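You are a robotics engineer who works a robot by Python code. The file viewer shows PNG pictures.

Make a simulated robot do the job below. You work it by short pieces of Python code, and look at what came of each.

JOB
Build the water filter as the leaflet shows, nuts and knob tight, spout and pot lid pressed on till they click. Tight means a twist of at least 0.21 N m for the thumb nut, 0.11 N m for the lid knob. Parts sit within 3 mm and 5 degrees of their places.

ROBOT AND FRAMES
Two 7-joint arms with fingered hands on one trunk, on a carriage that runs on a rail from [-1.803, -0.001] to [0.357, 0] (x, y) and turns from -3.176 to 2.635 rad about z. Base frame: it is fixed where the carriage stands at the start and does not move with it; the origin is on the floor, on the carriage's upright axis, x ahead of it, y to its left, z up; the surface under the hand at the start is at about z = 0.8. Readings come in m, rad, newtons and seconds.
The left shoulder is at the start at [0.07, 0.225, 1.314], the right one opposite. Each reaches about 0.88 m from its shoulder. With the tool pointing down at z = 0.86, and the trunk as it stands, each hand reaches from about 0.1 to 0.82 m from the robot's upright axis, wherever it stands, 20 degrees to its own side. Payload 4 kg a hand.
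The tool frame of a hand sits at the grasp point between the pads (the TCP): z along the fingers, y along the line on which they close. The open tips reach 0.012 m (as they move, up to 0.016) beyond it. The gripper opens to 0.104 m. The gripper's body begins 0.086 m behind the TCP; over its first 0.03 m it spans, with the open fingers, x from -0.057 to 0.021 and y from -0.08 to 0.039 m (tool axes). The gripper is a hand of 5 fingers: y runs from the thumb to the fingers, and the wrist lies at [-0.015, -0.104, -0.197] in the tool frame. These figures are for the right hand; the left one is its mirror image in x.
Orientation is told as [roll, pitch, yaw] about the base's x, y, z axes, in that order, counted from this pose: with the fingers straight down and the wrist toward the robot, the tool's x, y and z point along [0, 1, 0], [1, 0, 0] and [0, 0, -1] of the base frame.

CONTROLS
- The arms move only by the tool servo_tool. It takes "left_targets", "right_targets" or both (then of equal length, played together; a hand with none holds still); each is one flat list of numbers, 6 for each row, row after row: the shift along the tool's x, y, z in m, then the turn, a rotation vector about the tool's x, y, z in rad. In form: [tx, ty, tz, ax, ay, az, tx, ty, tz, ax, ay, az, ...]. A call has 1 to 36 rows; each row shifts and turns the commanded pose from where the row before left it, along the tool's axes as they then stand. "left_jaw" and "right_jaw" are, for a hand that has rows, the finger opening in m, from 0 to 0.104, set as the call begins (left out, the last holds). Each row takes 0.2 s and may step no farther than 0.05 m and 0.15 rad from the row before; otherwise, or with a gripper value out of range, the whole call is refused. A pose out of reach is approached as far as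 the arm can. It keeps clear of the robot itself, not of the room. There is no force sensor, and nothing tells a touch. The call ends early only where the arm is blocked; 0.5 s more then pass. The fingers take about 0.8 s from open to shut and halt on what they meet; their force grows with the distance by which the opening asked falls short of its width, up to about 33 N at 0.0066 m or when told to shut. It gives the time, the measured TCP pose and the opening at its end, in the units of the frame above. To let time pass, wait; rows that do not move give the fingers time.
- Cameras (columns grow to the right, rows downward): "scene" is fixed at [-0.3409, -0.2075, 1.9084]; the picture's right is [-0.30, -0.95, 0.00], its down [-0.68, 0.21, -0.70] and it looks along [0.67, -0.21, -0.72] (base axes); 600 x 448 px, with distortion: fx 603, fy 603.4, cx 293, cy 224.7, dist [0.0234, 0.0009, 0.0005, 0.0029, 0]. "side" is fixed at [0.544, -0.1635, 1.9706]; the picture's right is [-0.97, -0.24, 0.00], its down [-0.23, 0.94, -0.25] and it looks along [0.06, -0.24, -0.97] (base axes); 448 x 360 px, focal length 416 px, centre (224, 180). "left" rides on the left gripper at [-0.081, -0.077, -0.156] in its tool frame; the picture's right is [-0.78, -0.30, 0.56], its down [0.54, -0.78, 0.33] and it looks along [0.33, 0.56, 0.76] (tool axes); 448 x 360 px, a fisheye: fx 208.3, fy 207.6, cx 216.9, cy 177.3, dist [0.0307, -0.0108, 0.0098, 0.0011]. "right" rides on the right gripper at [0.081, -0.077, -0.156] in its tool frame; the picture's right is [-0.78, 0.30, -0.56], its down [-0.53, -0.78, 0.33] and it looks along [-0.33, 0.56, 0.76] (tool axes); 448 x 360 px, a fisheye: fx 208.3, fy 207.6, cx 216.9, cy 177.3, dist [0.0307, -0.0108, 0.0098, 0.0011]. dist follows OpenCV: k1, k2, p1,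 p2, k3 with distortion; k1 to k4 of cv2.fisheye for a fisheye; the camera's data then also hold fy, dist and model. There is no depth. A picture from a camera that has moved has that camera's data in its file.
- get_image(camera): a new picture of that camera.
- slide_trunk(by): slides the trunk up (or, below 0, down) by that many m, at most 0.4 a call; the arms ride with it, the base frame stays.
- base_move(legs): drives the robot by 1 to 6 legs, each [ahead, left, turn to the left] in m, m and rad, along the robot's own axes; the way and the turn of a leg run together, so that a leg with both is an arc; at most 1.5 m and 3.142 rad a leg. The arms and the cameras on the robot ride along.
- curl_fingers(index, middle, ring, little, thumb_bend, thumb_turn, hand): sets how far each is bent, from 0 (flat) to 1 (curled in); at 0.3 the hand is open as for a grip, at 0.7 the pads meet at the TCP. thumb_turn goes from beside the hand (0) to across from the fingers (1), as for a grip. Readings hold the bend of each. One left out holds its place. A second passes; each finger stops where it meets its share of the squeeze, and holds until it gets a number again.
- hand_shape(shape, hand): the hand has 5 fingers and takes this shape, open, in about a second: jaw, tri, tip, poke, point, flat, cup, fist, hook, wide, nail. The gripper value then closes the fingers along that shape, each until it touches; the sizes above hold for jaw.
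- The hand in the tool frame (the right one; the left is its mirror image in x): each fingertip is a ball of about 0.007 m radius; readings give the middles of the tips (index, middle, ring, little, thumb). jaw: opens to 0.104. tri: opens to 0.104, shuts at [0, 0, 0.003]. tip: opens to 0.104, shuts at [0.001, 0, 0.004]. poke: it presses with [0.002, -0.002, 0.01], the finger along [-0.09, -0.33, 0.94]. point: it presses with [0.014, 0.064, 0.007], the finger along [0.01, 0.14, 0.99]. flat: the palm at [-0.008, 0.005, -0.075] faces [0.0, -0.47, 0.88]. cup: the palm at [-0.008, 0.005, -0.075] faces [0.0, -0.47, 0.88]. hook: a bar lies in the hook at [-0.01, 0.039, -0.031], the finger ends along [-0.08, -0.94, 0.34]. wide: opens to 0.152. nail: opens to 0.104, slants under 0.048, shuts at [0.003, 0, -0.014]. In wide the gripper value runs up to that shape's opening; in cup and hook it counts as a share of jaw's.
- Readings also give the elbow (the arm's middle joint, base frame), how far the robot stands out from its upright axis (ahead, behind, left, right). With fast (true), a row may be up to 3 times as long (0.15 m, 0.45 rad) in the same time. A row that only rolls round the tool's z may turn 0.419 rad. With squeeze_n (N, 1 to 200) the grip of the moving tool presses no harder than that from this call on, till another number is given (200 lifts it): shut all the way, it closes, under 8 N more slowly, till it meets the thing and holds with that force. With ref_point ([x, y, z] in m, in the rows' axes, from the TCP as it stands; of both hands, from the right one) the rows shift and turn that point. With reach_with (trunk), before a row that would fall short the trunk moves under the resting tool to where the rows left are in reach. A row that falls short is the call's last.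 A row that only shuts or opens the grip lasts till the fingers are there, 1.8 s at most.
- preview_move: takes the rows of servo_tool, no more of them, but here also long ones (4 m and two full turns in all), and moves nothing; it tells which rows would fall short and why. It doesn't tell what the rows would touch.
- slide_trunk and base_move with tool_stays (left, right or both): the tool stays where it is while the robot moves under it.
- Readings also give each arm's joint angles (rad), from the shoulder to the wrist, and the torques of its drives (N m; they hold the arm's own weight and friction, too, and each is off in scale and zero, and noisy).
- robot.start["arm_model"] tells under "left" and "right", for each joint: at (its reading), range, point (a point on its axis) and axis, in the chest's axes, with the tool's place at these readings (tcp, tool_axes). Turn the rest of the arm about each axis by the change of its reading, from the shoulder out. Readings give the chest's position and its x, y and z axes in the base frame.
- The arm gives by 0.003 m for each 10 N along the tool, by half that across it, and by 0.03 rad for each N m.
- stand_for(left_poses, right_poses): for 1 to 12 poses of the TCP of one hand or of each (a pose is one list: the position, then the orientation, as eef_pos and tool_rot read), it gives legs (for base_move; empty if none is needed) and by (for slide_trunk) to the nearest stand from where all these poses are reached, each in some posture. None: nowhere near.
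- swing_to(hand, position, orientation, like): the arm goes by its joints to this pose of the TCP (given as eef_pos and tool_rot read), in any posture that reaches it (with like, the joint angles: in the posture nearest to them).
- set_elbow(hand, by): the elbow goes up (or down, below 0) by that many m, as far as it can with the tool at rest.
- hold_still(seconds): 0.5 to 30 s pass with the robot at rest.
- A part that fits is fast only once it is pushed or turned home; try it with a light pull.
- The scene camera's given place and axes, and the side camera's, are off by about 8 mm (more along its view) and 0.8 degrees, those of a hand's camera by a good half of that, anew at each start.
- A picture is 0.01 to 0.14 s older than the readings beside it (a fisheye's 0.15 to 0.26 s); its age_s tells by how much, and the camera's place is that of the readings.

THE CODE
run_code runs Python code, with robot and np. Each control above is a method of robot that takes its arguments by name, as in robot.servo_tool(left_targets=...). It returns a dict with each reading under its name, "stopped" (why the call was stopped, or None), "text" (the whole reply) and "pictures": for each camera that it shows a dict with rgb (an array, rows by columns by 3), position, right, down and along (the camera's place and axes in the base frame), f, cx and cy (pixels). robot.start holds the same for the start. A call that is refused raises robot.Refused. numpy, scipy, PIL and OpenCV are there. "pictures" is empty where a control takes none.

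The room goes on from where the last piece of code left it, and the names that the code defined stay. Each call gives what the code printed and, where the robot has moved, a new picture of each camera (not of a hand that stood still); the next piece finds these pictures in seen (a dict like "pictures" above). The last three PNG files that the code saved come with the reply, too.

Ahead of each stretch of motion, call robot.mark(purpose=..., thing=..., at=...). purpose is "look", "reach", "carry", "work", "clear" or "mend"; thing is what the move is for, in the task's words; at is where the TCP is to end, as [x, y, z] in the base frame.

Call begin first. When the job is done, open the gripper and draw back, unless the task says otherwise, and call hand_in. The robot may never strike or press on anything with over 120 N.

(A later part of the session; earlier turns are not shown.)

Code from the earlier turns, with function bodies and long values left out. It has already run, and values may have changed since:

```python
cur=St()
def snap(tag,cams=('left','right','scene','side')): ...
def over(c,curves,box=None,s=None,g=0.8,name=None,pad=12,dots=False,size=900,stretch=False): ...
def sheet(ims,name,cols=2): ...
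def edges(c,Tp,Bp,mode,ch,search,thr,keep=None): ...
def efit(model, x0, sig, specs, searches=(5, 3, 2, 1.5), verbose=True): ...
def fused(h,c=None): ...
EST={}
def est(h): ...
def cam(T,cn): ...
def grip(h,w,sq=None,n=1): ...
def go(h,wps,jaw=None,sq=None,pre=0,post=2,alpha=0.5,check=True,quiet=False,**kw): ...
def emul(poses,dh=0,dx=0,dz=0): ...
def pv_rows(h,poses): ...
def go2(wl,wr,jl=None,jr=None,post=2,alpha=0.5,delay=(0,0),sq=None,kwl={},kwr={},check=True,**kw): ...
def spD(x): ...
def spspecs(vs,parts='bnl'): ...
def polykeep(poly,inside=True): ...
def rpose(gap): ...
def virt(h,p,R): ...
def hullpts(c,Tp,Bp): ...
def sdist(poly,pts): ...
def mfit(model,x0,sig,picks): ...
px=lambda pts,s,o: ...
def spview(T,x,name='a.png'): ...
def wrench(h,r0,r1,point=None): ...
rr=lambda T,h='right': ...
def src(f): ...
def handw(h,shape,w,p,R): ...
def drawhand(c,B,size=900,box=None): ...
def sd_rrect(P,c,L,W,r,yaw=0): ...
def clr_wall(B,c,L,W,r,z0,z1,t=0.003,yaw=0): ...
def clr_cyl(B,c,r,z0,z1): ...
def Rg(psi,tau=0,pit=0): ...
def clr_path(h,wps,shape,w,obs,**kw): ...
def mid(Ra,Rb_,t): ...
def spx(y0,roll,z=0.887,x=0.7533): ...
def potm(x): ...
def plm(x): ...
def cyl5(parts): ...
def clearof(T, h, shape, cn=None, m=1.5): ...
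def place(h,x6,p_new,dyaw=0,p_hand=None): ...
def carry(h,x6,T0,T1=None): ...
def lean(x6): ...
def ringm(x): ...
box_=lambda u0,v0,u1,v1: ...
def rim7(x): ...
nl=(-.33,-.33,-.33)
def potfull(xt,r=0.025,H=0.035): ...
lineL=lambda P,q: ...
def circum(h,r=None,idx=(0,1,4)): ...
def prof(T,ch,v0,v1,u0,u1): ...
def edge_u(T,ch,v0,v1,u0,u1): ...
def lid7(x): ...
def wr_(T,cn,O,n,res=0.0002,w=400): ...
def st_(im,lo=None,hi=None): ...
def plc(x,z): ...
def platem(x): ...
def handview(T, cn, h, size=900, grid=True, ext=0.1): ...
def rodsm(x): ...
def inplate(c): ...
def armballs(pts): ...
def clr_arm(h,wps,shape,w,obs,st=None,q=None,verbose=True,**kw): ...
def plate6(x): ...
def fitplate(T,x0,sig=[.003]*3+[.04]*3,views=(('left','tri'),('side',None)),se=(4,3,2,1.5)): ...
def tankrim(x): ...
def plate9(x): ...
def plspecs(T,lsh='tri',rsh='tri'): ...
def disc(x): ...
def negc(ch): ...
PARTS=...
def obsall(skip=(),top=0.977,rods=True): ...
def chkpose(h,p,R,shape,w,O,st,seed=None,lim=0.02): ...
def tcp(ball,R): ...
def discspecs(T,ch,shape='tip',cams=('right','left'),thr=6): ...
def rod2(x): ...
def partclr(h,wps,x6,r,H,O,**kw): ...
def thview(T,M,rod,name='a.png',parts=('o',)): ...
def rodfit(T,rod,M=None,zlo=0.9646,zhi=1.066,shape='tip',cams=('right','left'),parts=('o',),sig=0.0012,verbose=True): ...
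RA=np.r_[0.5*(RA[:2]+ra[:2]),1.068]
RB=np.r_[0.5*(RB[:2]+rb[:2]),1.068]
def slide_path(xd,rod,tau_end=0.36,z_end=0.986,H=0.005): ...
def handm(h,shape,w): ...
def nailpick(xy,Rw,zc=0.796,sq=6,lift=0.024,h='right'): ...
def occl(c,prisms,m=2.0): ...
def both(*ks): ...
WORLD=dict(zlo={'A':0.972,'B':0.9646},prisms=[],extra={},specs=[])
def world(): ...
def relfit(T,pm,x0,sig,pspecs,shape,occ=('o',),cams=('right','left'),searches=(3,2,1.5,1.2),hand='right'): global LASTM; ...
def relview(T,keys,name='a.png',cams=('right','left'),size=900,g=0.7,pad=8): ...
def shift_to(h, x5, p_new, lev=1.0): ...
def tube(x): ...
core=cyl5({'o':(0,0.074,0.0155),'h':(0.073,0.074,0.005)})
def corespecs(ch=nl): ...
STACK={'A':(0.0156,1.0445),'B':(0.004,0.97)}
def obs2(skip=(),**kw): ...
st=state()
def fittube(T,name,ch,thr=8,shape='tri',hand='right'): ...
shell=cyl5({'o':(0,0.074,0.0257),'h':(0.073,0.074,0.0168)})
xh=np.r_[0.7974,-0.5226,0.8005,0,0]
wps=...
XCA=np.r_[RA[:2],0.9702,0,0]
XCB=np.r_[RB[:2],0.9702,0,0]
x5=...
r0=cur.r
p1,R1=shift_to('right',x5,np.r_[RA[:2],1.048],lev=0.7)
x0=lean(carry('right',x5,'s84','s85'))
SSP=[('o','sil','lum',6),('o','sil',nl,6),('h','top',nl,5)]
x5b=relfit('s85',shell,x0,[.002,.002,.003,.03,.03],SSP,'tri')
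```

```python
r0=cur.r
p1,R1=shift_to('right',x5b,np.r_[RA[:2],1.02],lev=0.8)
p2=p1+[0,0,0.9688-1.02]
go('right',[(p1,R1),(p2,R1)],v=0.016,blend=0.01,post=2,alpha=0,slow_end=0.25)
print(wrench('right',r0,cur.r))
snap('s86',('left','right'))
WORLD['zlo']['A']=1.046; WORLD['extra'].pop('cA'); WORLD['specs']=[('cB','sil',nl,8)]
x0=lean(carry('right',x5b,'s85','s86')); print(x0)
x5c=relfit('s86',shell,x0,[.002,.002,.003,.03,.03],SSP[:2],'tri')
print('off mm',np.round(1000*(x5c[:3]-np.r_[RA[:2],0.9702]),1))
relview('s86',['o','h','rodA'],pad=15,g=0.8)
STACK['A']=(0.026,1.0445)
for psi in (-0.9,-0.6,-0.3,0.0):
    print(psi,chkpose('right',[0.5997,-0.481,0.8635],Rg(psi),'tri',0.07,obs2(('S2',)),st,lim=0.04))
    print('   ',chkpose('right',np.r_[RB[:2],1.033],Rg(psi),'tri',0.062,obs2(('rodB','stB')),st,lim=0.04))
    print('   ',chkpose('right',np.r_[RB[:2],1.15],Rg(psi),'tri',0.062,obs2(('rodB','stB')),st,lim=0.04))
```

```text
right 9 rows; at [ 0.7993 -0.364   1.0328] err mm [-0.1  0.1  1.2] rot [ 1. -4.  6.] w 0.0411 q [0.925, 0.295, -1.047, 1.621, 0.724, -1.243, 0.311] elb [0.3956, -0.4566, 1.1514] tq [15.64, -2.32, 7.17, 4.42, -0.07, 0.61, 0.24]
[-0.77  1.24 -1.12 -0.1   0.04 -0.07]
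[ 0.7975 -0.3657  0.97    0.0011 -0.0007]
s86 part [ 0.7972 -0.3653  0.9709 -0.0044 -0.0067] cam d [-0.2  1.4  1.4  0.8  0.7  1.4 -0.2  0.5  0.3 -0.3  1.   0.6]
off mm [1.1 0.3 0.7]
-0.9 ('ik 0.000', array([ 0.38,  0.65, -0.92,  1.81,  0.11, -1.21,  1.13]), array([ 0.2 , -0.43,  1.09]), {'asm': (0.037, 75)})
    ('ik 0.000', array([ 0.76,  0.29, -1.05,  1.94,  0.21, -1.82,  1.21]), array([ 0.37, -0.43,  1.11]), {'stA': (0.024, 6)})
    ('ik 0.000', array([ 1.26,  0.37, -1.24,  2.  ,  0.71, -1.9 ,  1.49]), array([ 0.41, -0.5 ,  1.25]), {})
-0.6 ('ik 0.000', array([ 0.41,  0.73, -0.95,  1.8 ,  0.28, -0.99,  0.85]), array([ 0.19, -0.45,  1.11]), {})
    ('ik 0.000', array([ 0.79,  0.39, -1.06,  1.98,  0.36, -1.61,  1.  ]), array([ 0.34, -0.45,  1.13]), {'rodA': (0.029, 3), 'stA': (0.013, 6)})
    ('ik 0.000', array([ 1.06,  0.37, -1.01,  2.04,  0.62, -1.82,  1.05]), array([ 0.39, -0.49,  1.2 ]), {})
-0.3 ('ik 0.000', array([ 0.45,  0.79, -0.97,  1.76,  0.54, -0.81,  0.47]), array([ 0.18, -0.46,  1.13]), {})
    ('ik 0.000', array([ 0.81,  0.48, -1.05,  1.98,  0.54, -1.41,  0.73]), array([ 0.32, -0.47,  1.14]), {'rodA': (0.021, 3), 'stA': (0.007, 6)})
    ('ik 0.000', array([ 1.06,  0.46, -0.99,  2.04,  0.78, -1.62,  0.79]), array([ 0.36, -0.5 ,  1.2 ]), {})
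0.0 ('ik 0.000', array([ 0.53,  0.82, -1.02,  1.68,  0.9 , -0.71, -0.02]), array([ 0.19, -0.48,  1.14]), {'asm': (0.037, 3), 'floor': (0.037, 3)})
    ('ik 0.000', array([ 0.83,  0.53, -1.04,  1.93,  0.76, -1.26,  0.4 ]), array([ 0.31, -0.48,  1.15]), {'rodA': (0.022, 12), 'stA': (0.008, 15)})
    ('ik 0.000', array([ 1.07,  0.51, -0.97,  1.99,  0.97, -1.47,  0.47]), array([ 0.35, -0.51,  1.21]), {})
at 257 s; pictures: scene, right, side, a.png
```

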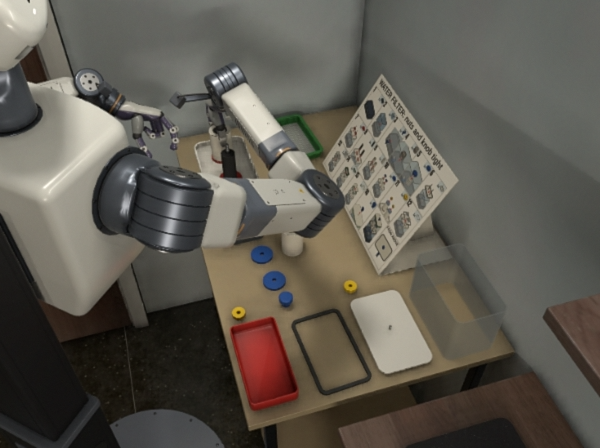

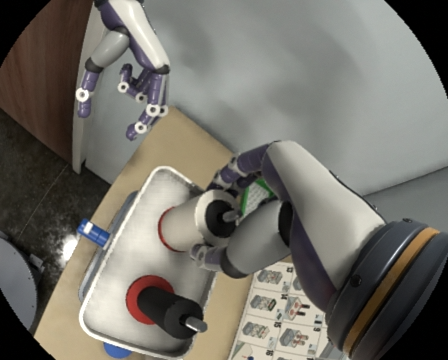

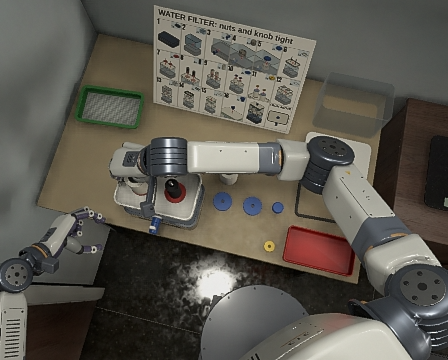

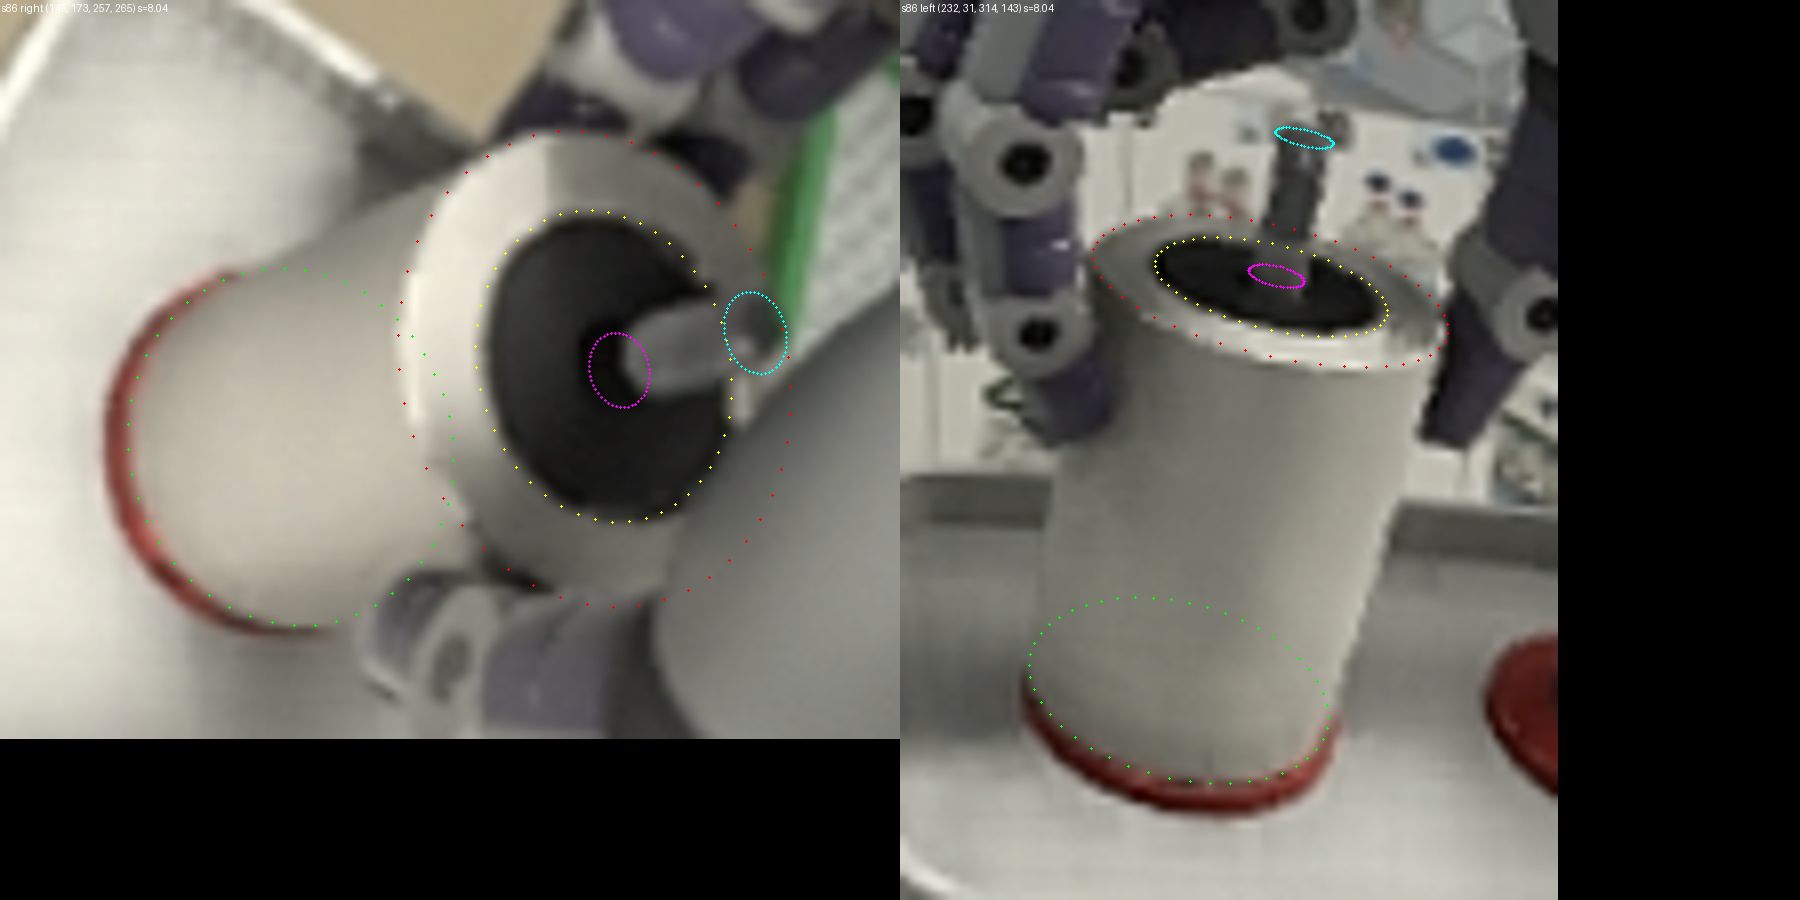

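```python
p,R=est('right'); O=obs2()
R2=Rg(-0.55); ps2=np.array([0.5997,-0.481,0.8625])
wps=[(np.r_[p[:2],1.11],R),(np.r_[0.70,-0.46,1.11],mid(R,R2,0.6)),(np.r_[ps2[:2]+[0,-0.005],1.0],R2),(ps2+[0,0,0.035],R2)]
q=clr_arm('right',wps,'tri',0.068,O,blend=0.04)
robot.mark(purpose='clear',thing='first white shell',at=[0.799,-0.364,1.10])
grip('right',0.068,n=1)
robot.mark(purpose='reach',thing='second white shell',at=[float(v) for v in ps2])
go('right',wps,blend=0.04,post=2,alpha=0.5,v=0.048)
snap('s87')
xc,im=fittube('s87','S2','lum',thr=6); im.save('a.png')
```

```text
right ikerr 0.000 qend [ 0.57  0.83 -1.09  1.89  0.38 -1.01  0.91] q6 max 1.28 q4 max 2.05 elb [ 0.19 -0.48  1.14] {'rodA': (0.017, 24, array([ 0.799, -0.364,  1.041])), 'rodB': (0.031, 63, array([ 0.799, -0.364,  1.041])), 'S2': (0.019, 17, array([ 0.6  , -0.481,  0.898])), 'stA': (0.006, 60, array([ 0.799, -0.364,  1.041])), 'stB': (0.023, 61, array([ 0.799, -0.364,  1.041]))}
right grip w 0.0708 tips [[0.0088, 0.0411, 0.0032], [-0.0089, 0.0423, 0.0039], [-0.025, -0.0072, -0.0567], [-0.035, -0.0079, -0.0628], [0.0009, -0.042, 0.0028]] bend [0.43, 0.43, 0.96, 0.97, 0.43, 0.99] pos [0.7986, -0.3638, 1.0321] None
right 13 rows; at [ 0.5998 -0.4818  0.8973] err mm [ 0.1 -0.8 -0.2] rot [ 0. -2.  5.] w 0.0708 q [0.442, 0.789, -0.932, 1.887, 0.37, -1.028, 0.792] elb [0.1835, -0.4627, 1.1244] tq [9.74, 4.59, 6.95, 5.45, -0.38, 0.46, 0.19]
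x [ 0.6001 -0.4824  0.8747  0.0259  0.0169] 
sd [0.0001 0.0003 0.0003 0.0001 0.0001] 
 [('s87', 'right', 'o', 41, 0.18), ('s87', 'right', 'h', 48, 0.15)]
at 261 s; pictures: scene, right, side, a.png
```

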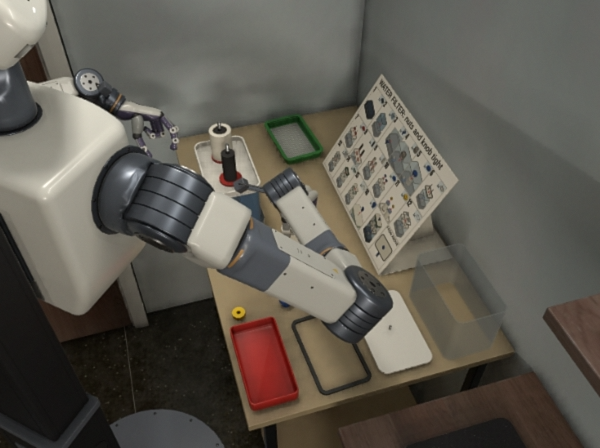

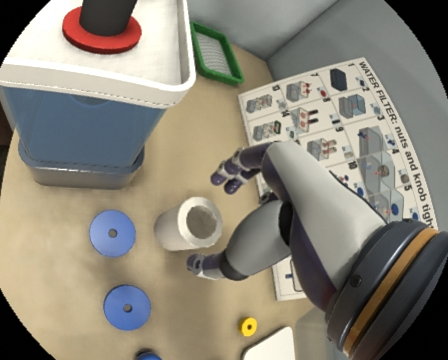

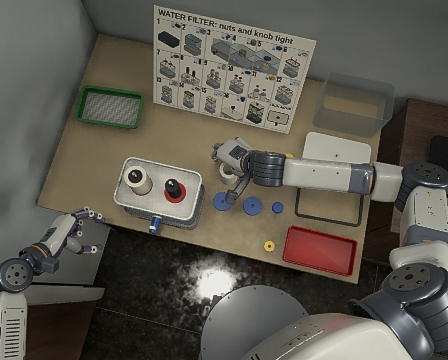

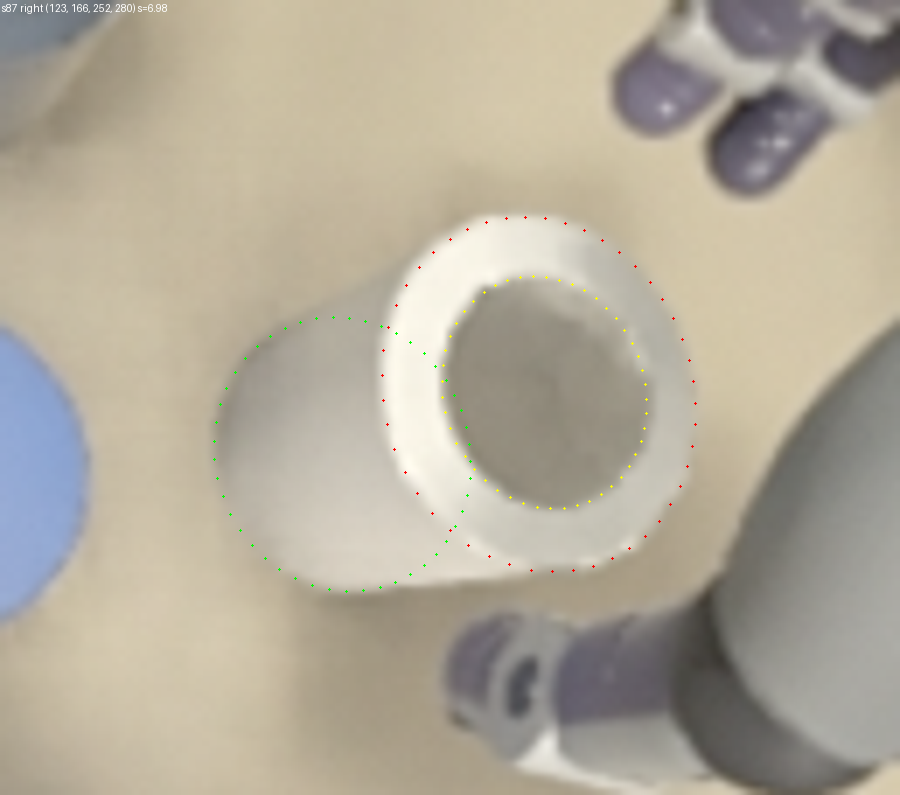

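```python
ps2=np.r_[xc[:2],0.8635]
go('right',[(ps2,R2)],v=0.015,post=1,alpha=0.5)
grip('right',0.0,sq=12,n=1)
w=cur.r['right_gripper_width']; print('circum',circum('right'))
assert 0.04<w<0.053
del PARTS['S2']
pm,Rm=fused('right'); EST['right']=(pm,Rm)
snap('s88',('right',))
c=cam('s88','right'); kh=clearof('s88','right','tri',m=3)
xh=efit(shell,np.r_[xc[:2],0.8005,0,0],[.002,.002,.0005,.004,.004],[(c,'h','top',nl,4,kh),(c,'o','top','lum',6,kh)])
M=shell(xh); over(c,list(M['o'])+[M['h'][0]],pad=30,g=0.8,name='a.png')
pB,RB_=shift_to('right',xh,np.r_[RB[:2]+[0.001,0.0005],1.051],lev=0.0)
p,R=est('right')
wps=[(p+[-0.003,-0.003,0.10],R),(np.r_[p[0]+0.015,p[1]+0.015,1.135],RB_),(np.r_[pB[:2]+[-0.025,-0.025],pB[2]+0.042],RB_),(pB+[0,0,0.036],RB_),(pB,RB_)]
O=obs2()
q=clr_arm('right',wps,'tri',0.046,O,blend=0.025)
partclr('right',wps,xh,0.0257,0.074,{k:v for k,v in O.items() if k!='table'},blend=0.025)
```

```text
right 5 rows; at [ 0.5996 -0.4825  0.8635] err mm [-0.4 -0.1 -0. ] rot [ 1. -1.  4.] w 0.0708 q [0.408, 0.754, -0.944, 1.799, 0.326, -0.953, 0.787] elb [0.186, -0.4507, 1.1133] tq [9.78, 3.97, 6.67, 5.56, -0.48, 0.66, 0.26]
right grip w 0.0436 tips [[0.0092, 0.028, 0.0045], [-0.009, 0.0263, 0.0038], [-0.0244, -0.0068, -0.0585], [-0.036, -0.0081, -0.0624], [-0.0007, -0.032, 0.0034]] bend [0.54, 0.55, 0.97, 0.97, 0.52, 1.0] pos [0.6002, -0.4817, 0.8626] None
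circum [ 0.0028 -0.0018  0.0039]
x [ 0.5989 -0.48    0.8005 -0.0006 -0.0005] 
sd [0.0004 0.0004 0.0005 0.0039 0.0039] 
 [('s88', 'right', 'h', 31, 0.2), ('s88', 'right', 'o', 17, 0.14)]
right ikerr 0.000 qend [ 1.36  0.52 -1.45  2.03  0.79 -1.48  1.29] q6 max 1.54 q4 max 2.18 elb [ 0.37 -0.53  1.28] {}
part {'rodB': (0.021, array([ 0.712, -0.366,  1.128])), 'B1': (0.024, array([ 0.6  , -0.482,  0.867])), 'stB': (0.011, array([ 0.712, -0.366,  1.113]))}
at 264 s; pictures: scene, right, side, a.png
```

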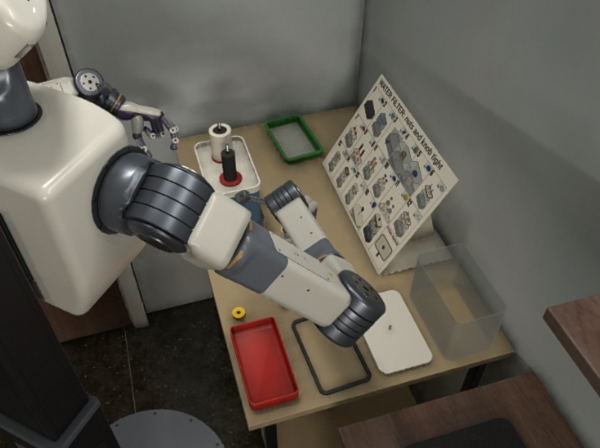

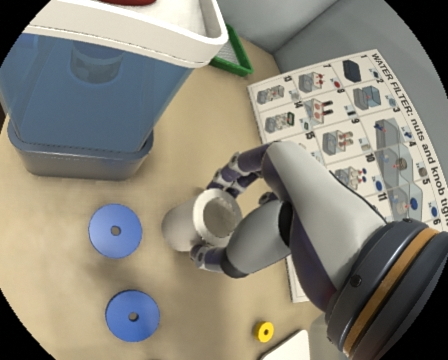

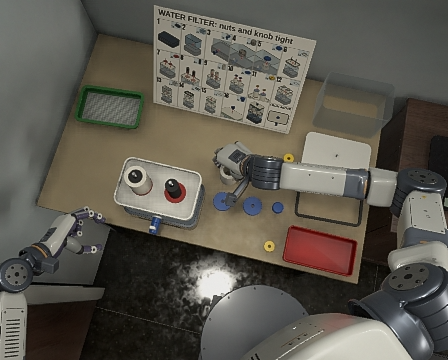

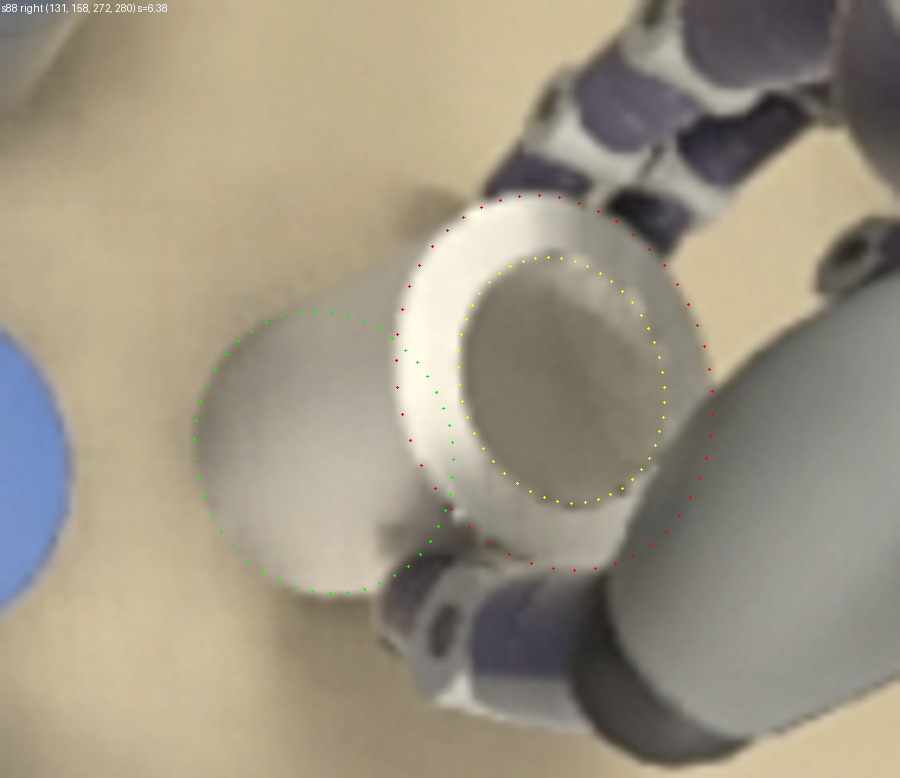

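```python
robot.mark(purpose='carry',thing='second white shell',at=[0.711,-0.365,1.033])
go('right',wps,blend=0.025,post=3,alpha=0.5,slow_end=0.25)
snap('s89')
XSA=np.r_[0.7968,-0.3654,0.9704,0,0]
WORLD['prisms']=[shell(XSA)['o'],core(XCB)['o']]
WORLD['zlo']={'A':1.046,'B':1.07}
x0=lean(carry('right',xh,'s88','s89')); print(x0)
x5=relfit('s89',shell,x0,[.002,.002,.001,.03,.03],SSP,'tri',searches=(3,2,1.5,1.2))
print('off mm',np.round(1000*(x5[:3]-np.r_[RB[:2],1.0442]),1),circum('right'))
relview('s89',['o','h','cB'],pad=15,g=0.8)
```

```text
right 16 rows; at [ 0.7139 -0.3677  1.1131] err mm [ 1.8 -1.3  0.3] rot [ 1.  1. -1.] w 0.0428 q [0.96, 0.391, -1.004, 2.033, 0.557, -1.733, 0.972] elb [0.3737, -0.478, 1.1731] tq [14.81, -0.73, 7.33, 3.4, -0.63, 0.6, 0.2]
[ 0.7128 -0.3657  1.0513  0.0001  0.0001]
s89 part [ 0.7142 -0.3644  1.0513  0.0335 -0.0175] cam d [-0.3  0.9  0.4  0.8 -0.2  2.   0.1  0.6  0.4  0.1  0.4  0.6]
off mm [4.2 0.7 7.1] [ 0.0028 -0.0019  0.0038]
at 267 s; pictures: scene, right, side, a.png
```

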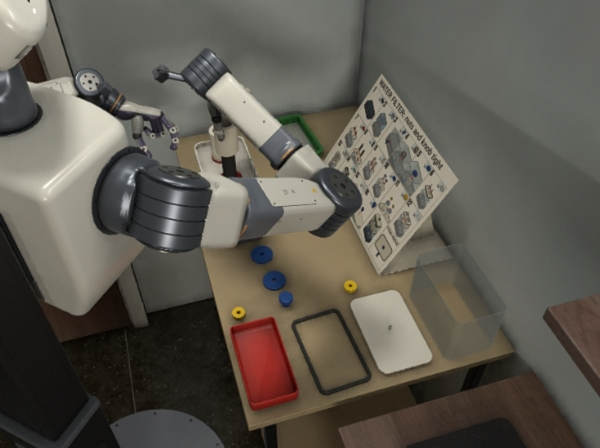

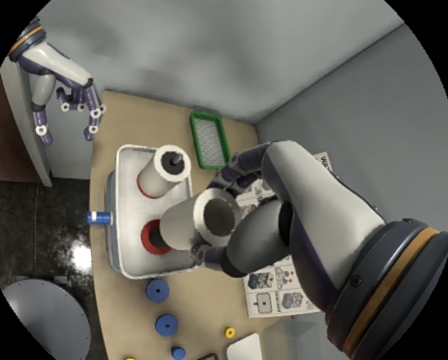

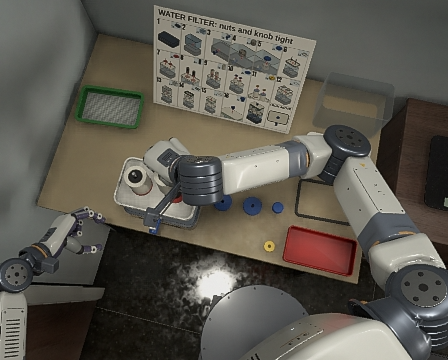

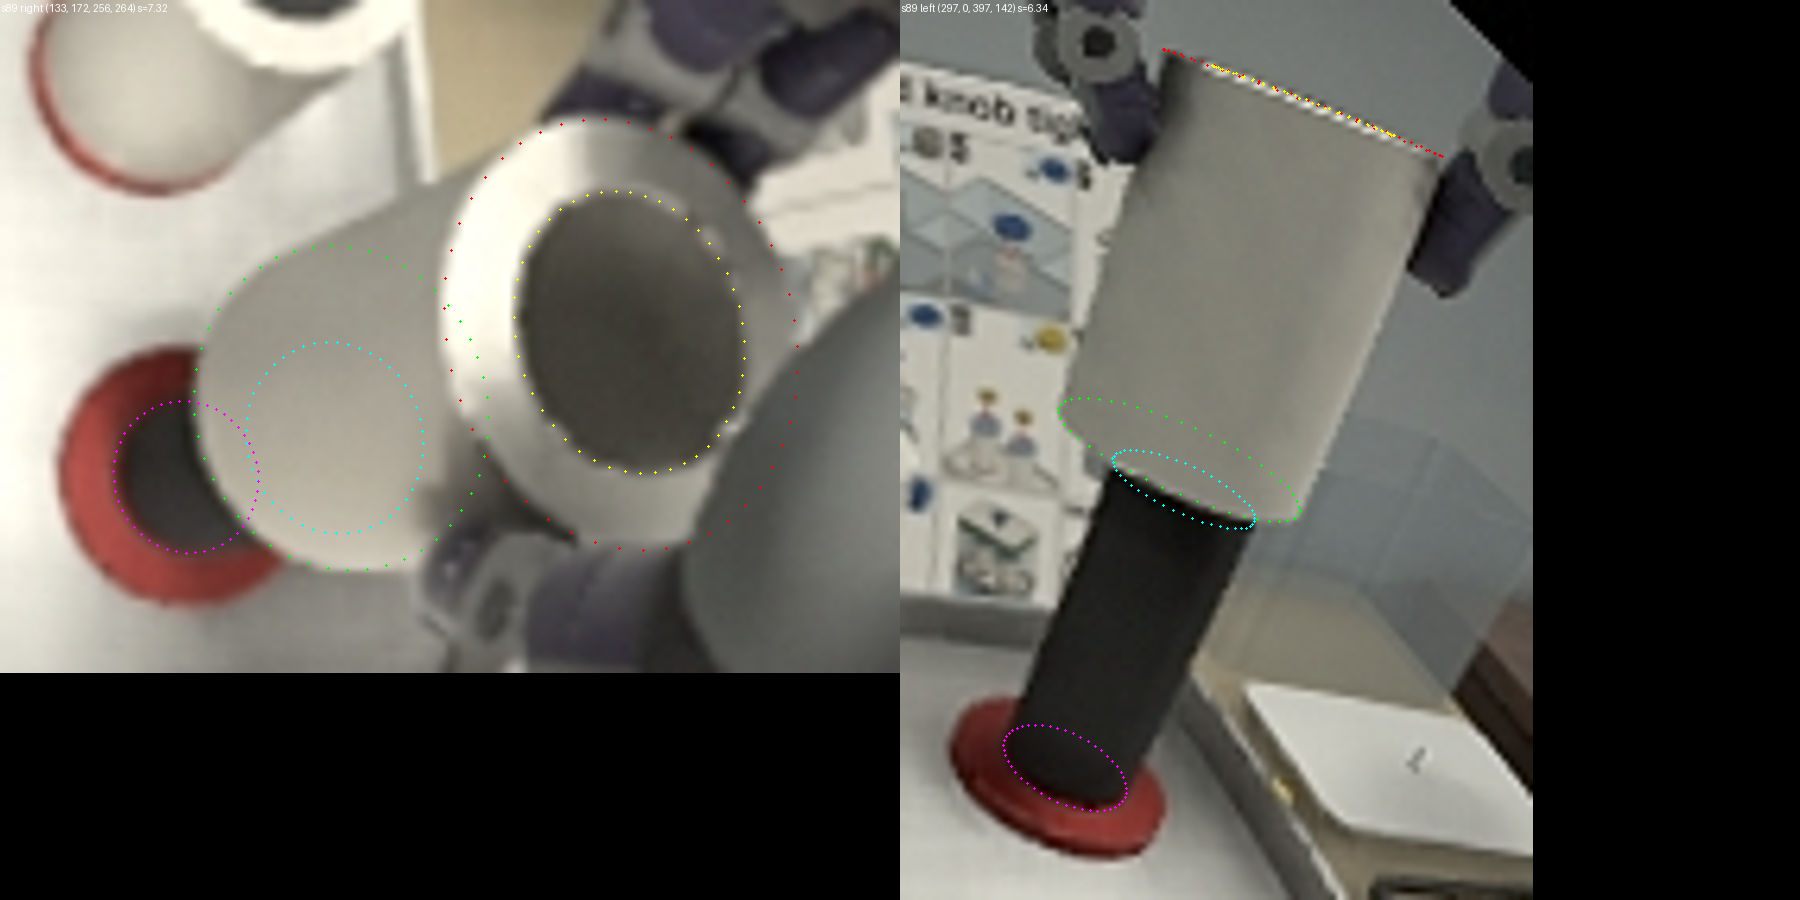

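```python
r0=cur.r
p1,R1=shift_to('right',x5,np.r_[RB[:2]+[-0.0003,0],1.049],lev=0.8)
go('right',[(p1,R1),(p1+[0,0,-0.012],R1)],v=0.004,w=0.02,blend=0,post=2,alpha=0)
print(wrench('right',r0,cur.r))
snap('s90',('left','right'))
x0=lean(carry('right',x5,'s89','s90')); print(x0)
x5b=relfit('s90',shell,x0,[.002,.002,.003,.03,.03],SSP,'tri')
print('off mm',np.round(1000*(x5b[:3]-np.r_[RB[:2],1.0442]),1))
relview('s90',['o','h','cB'],pad=15,g=0.8)
```

```text
right 8 rows; at [ 0.7089 -0.367   1.1061] err mm [-0.5 -0.9  7.4] rot [-3. -3. -2.] w 0.0427 q [0.953, 0.394, -1.028, 2.04, 0.524, -1.74, 0.972] elb [0.3687, -0.4804, 1.1655] tq [9.34, -0.92, 3.03, 1.77, 0.78, 0.08, 0.19]
[  0.36   2.7  -11.89  -0.06   0.05  -0.07]
[ 0.7085 -0.3654  1.0442  0.0038 -0.0068]
s90 part [ 0.7091 -0.3659  1.0451  0.0235 -0.0174] cam d [-0.5  1.3  0.7  2.   0.5  2.1 -0.4  0.7  0.  -0.2  0.7 -0.1]
off mm [-1.  -0.9  0.9]
at 269 s; pictures: scene, right, side, a.png
```

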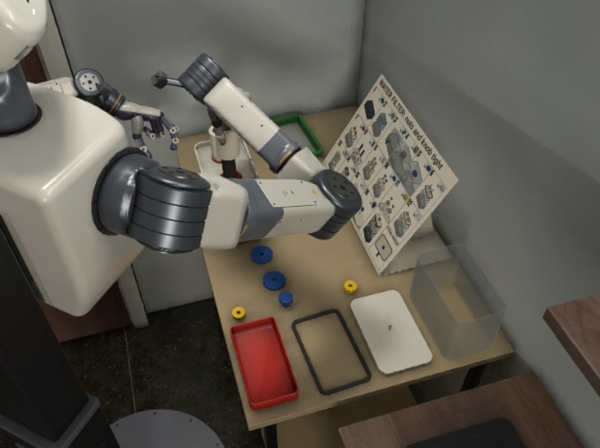

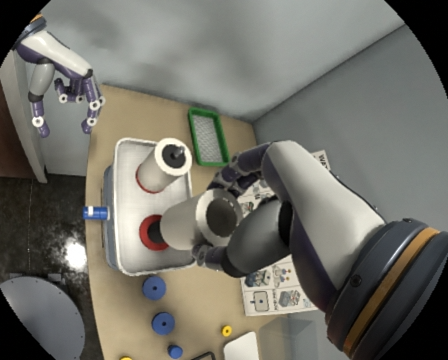

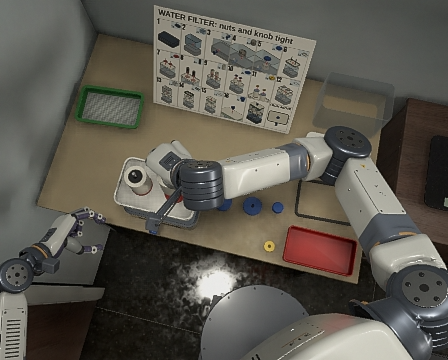

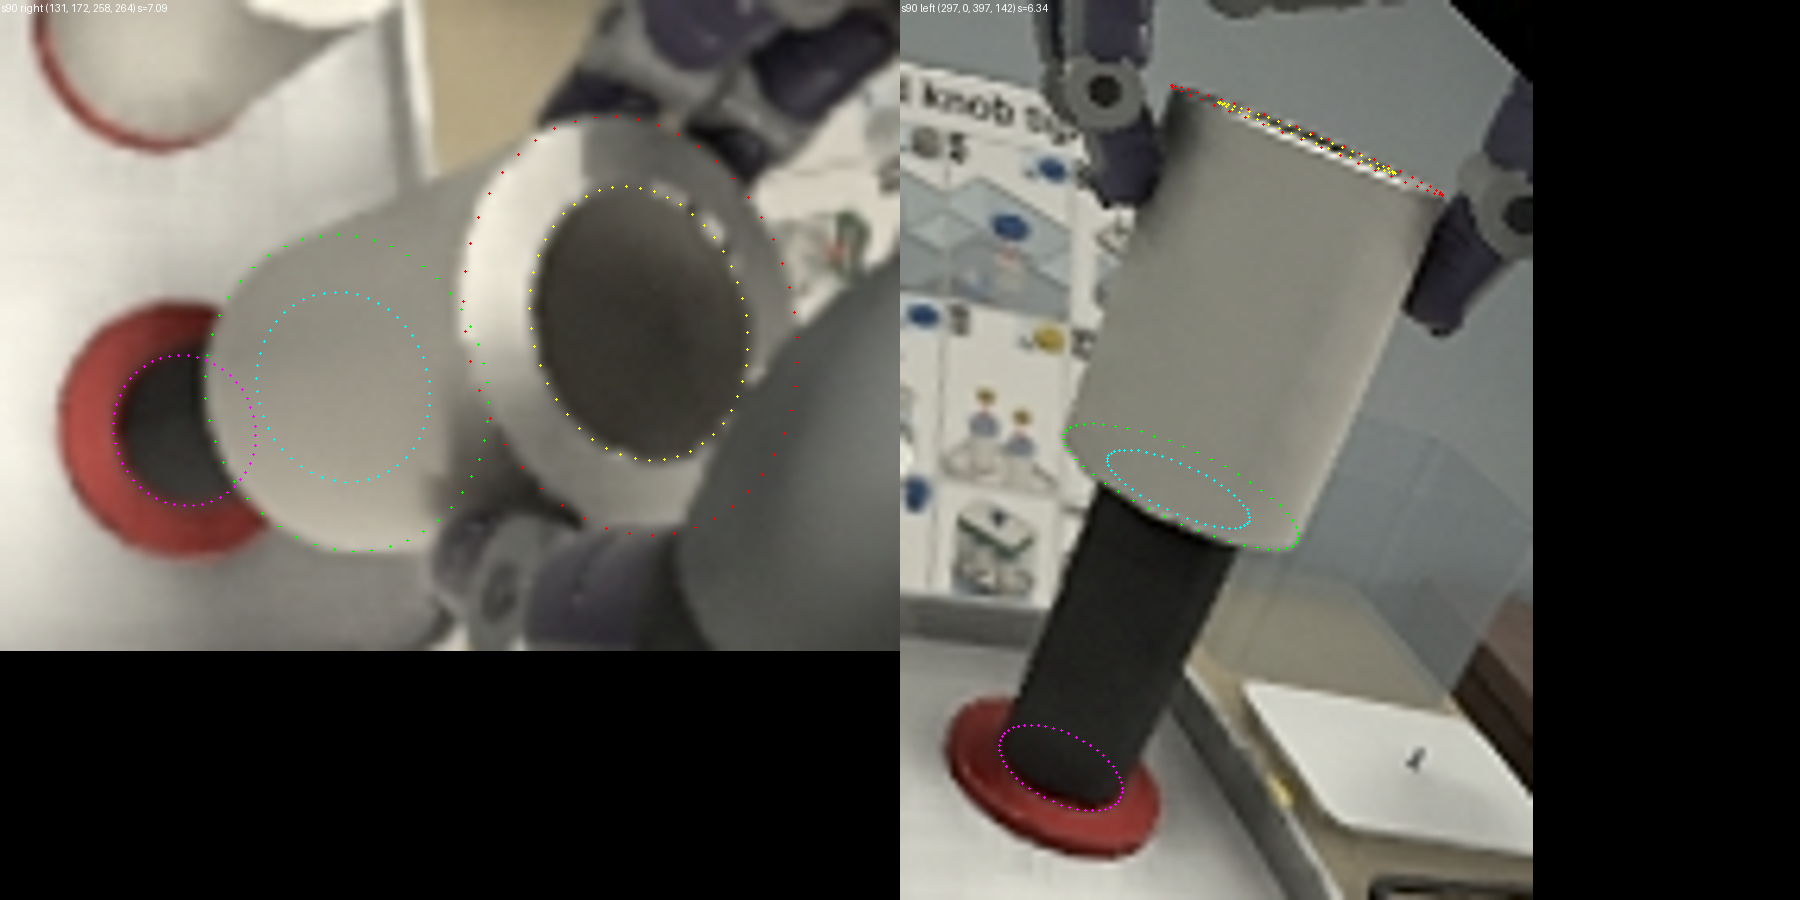

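```python
def two(x):
    a=shell(x[:5]); b=core(np.r_[x[5:7],0.9702,x[7:9]]); return {'o':a['o'],'h':a['h'],'c':b['o']}
ex,sp_=WORLD['extra'],WORLD['specs']; WORLD['extra']={}; WORLD['specs']=[]
for T,xx in (('s89',x5),('s90',x5b)):
    y=relfit(T,two,np.r_[xx,RB[:2],0,0],[.002,.002,.003,.03,.03,.0007,.0007,.01,.01],SSP+[('c','sil',nl,8,lambda c,xx=xx:occl(c,[shell(xx)['o']],2))],'tri')
    ct=np.r_[y[5]+0.074*y[8],y[6]-0.074*y[7]]; print('core top',ct,'shell-core',np.round(1000*(y[:2]-ct),1))
WORLD['extra'],WORLD['specs']=ex,sp_
relview('s90',['o','h','c'],pad=15,g=0.8)
```

```text
s89 part [ 0.7144 -0.3642  1.0513  0.0356 -0.0194  0.7101 -0.3652 -0.0015 -0.0019] cam d [-0.3  0.9  0.4  0.9 -0.1  1.9  0.1  0.6  0.3  0.1  0.4  0.6]
core top [ 0.7099 -0.365 ] shell-core [4.5 0.9]
s90 part [ 0.7091 -0.3659  1.0452  0.0238 -0.0178  0.7101 -0.3652 -0.0008 -0.0002] cam d [-0.5  1.4  0.7  2.   0.5  1.9 -0.4  0.8 -0.  -0.2  0.8 -0.2]
core top [ 0.7101 -0.3651] shell-core [-1.  -0.8]
at 269 s; pictures: a.png
```

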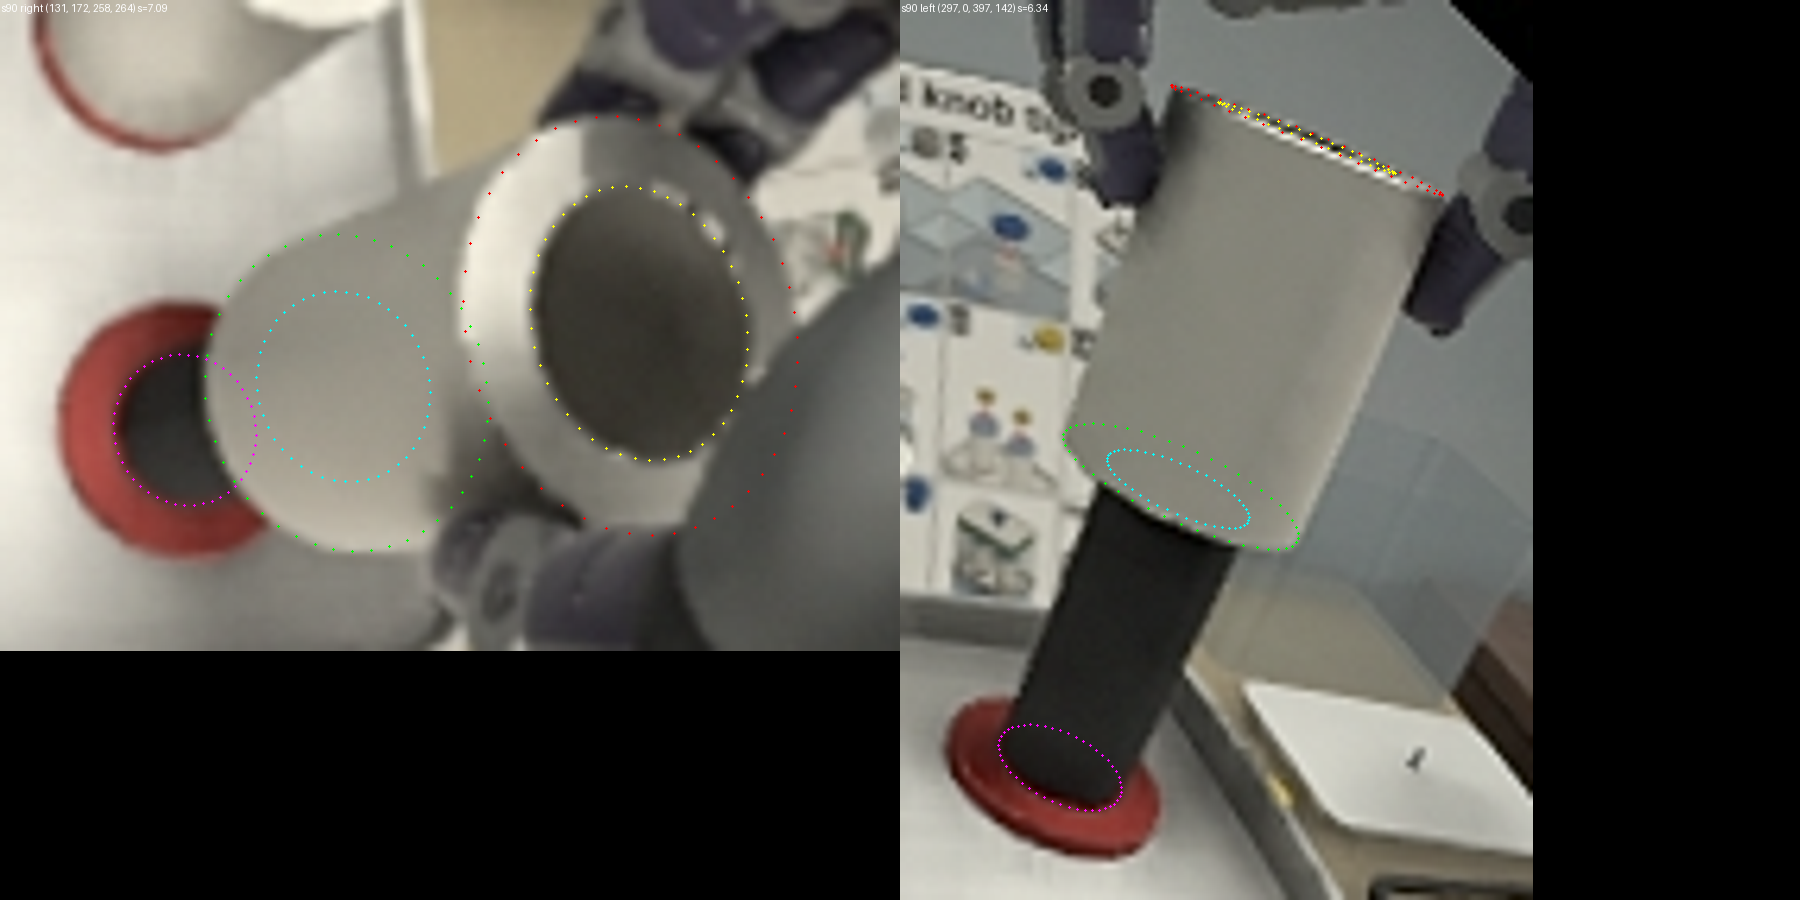

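```python
robot.mark(purpose='mend',thing='second white shell',at=[0.710,-0.366,1.107])
p,R=est('right')
go('right',[(p+[0.0011,0.0009,0.009],R)],v=0.005,blend=0,post=2,alpha=0)
print(wrench('right',r0,cur.r))
snap('s91',('left','right'))
x0=lean(carry('right',x5b,'s90','s91')); print(x0)
x5c=relfit('s91',shell,x0,[.002,.002,.003,.03,.03],SSP,'tri')
print('off mm',np.round(1000*(x5c[:3]-np.r_[RB[:2],1.0442]),1))
relview('s91',['o','h','cB'],pad=15,g=0.8)
```

```text
right 5 rows; at [ 0.7099 -0.3647  1.1079] err mm [-0.6  0.5  0.1] rot [1. 5. 1.] w 0.0424 q [0.958, 0.387, -1.025, 2.04, 0.532, -1.754, 0.972] elb [0.3738, -0.477, 1.1677] tq [15.56, -0.84, 7.31, 3.51, -0.66, 0.57, 0.2]
[-0.15  0.21  0.75 -0.04  0.05 -0.03]
[ 0.7096 -0.3634  1.0469  0.0268 -0.0097]
s91 part [ 0.7089 -0.3644  1.0455  0.0032 -0.0014] cam d [-0.   1.5  1.   1.8  0.1  2.9 -0.3  0.5 -0.  -0.6  0.3 -0. ]
off mm [-1.1  0.6  1.3]
at 270 s; pictures: scene, side, a.png
```

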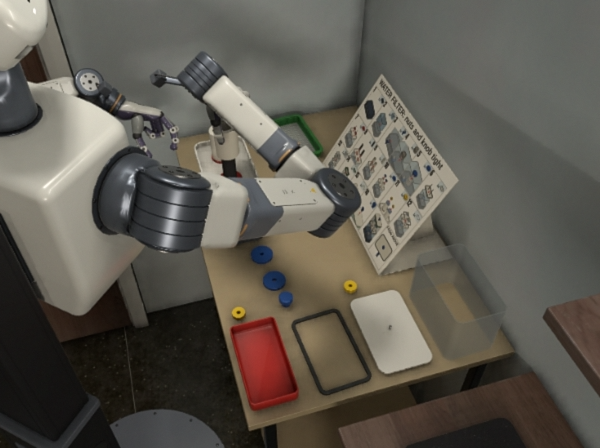

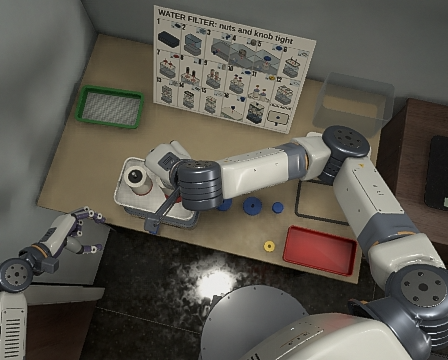

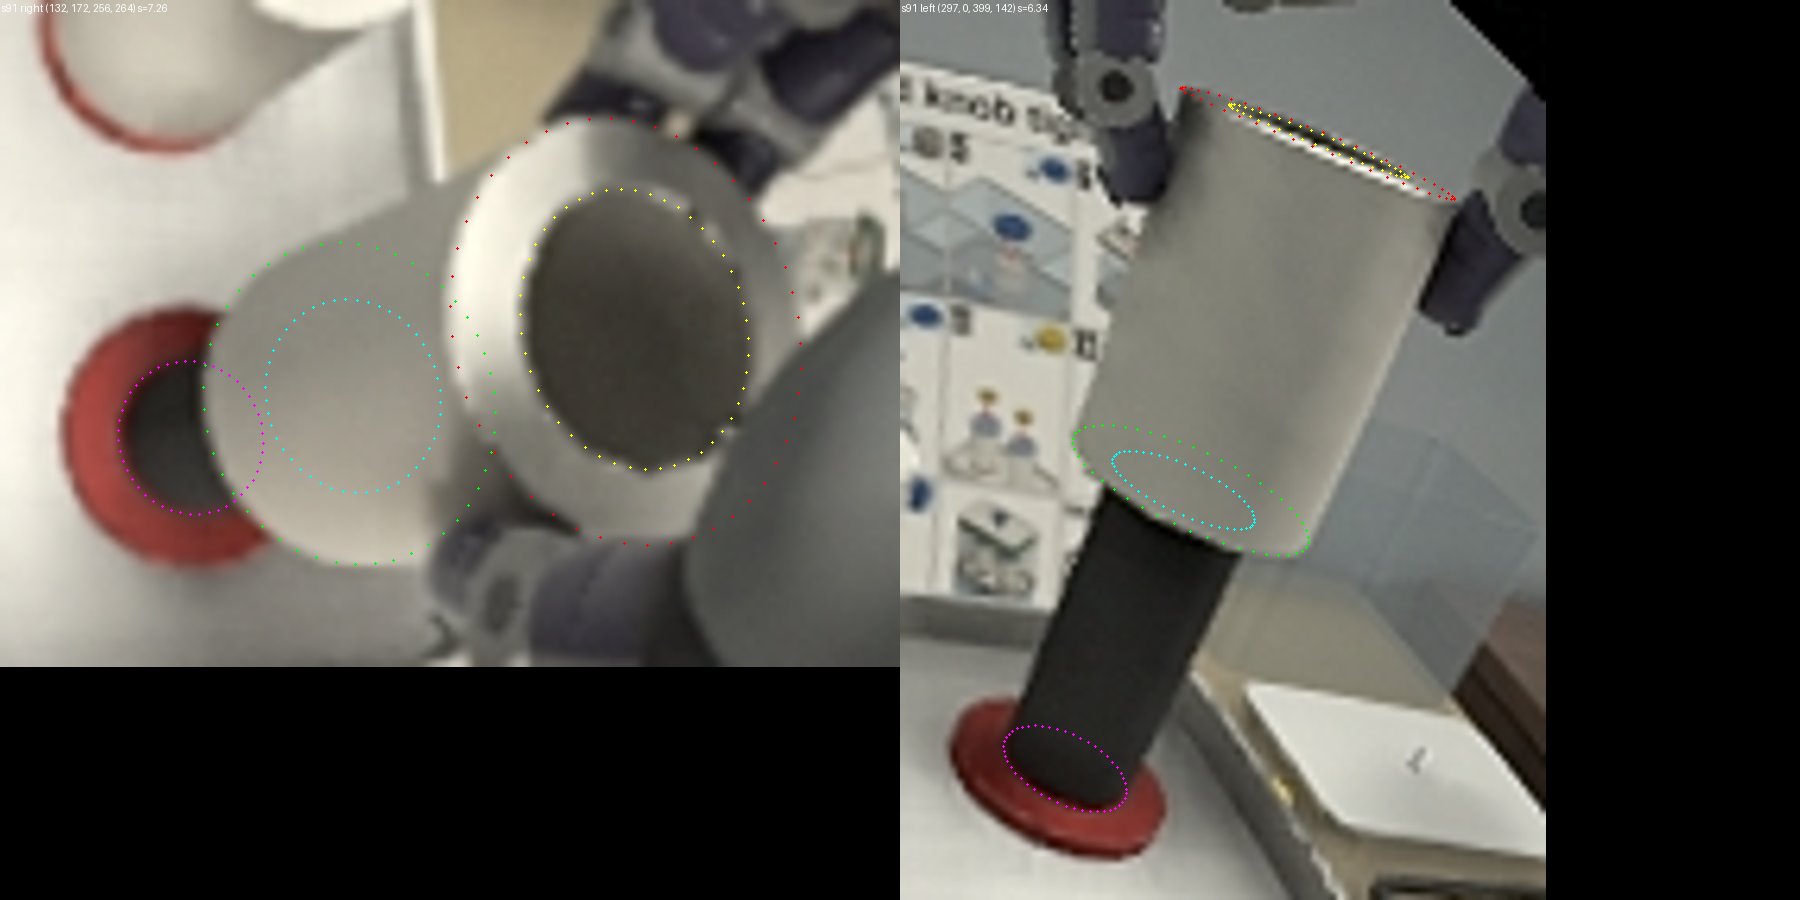

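```python
robot.mark(purpose='carry',thing='second white shell',at=[0.711,-0.365,1.033])
r0=cur.r
p,R=est('right'); p1=p+[0.0012,-0.0003,0]
go('right',[(p1,R),(p1+[0,0,-0.006],R)],v=0.0018,blend=0,acc=1,post=2,alpha=0)
print(wrench('right',r0,cur.r))
snap('s92',('left','right'))
x0=lean(carry('right',x5c,'s91','s92')); print(x0)
x5d=relfit('s92',shell,x0,[.002,.002,.003,.03,.03],SSP,'tri')
print('off mm',np.round(1000*(x5d[:3]-np.r_[RB[:2],1.0442]),1))
relview('s92',['o','h','cB'],pad=15,g=0.8)
```

```text
right 7 rows; at [ 0.7122 -0.3658  1.1024] err mm [ 0.5 -0.3  0.7] rot [-1.  3. -0.] w 0.0422 q [0.949, 0.387, -1.031, 2.033, 0.522, -1.742, 0.972] elb [0.3734, -0.4745, 1.1639] tq [14.63, -0.81, 7.06, 3.78, -0.65, 0.49, 0.22]
[-0.78  0.47 -0.69 -0.09 -0.14 -0.05]
[ 0.7113 -0.3656  1.04    0.0015 -0.0026]
s92 part [ 0.7104 -0.3651  1.0404 -0.0001  0.0003] cam d [ 0.3  0.9  0.6  0.8 -1.   2.2 -0.3  0.5  0.  -0.2  0.3  0.1]
off mm [ 0.4 -0.1 -3.8]
at 272 s; pictures: scene, right, side, a.png
```

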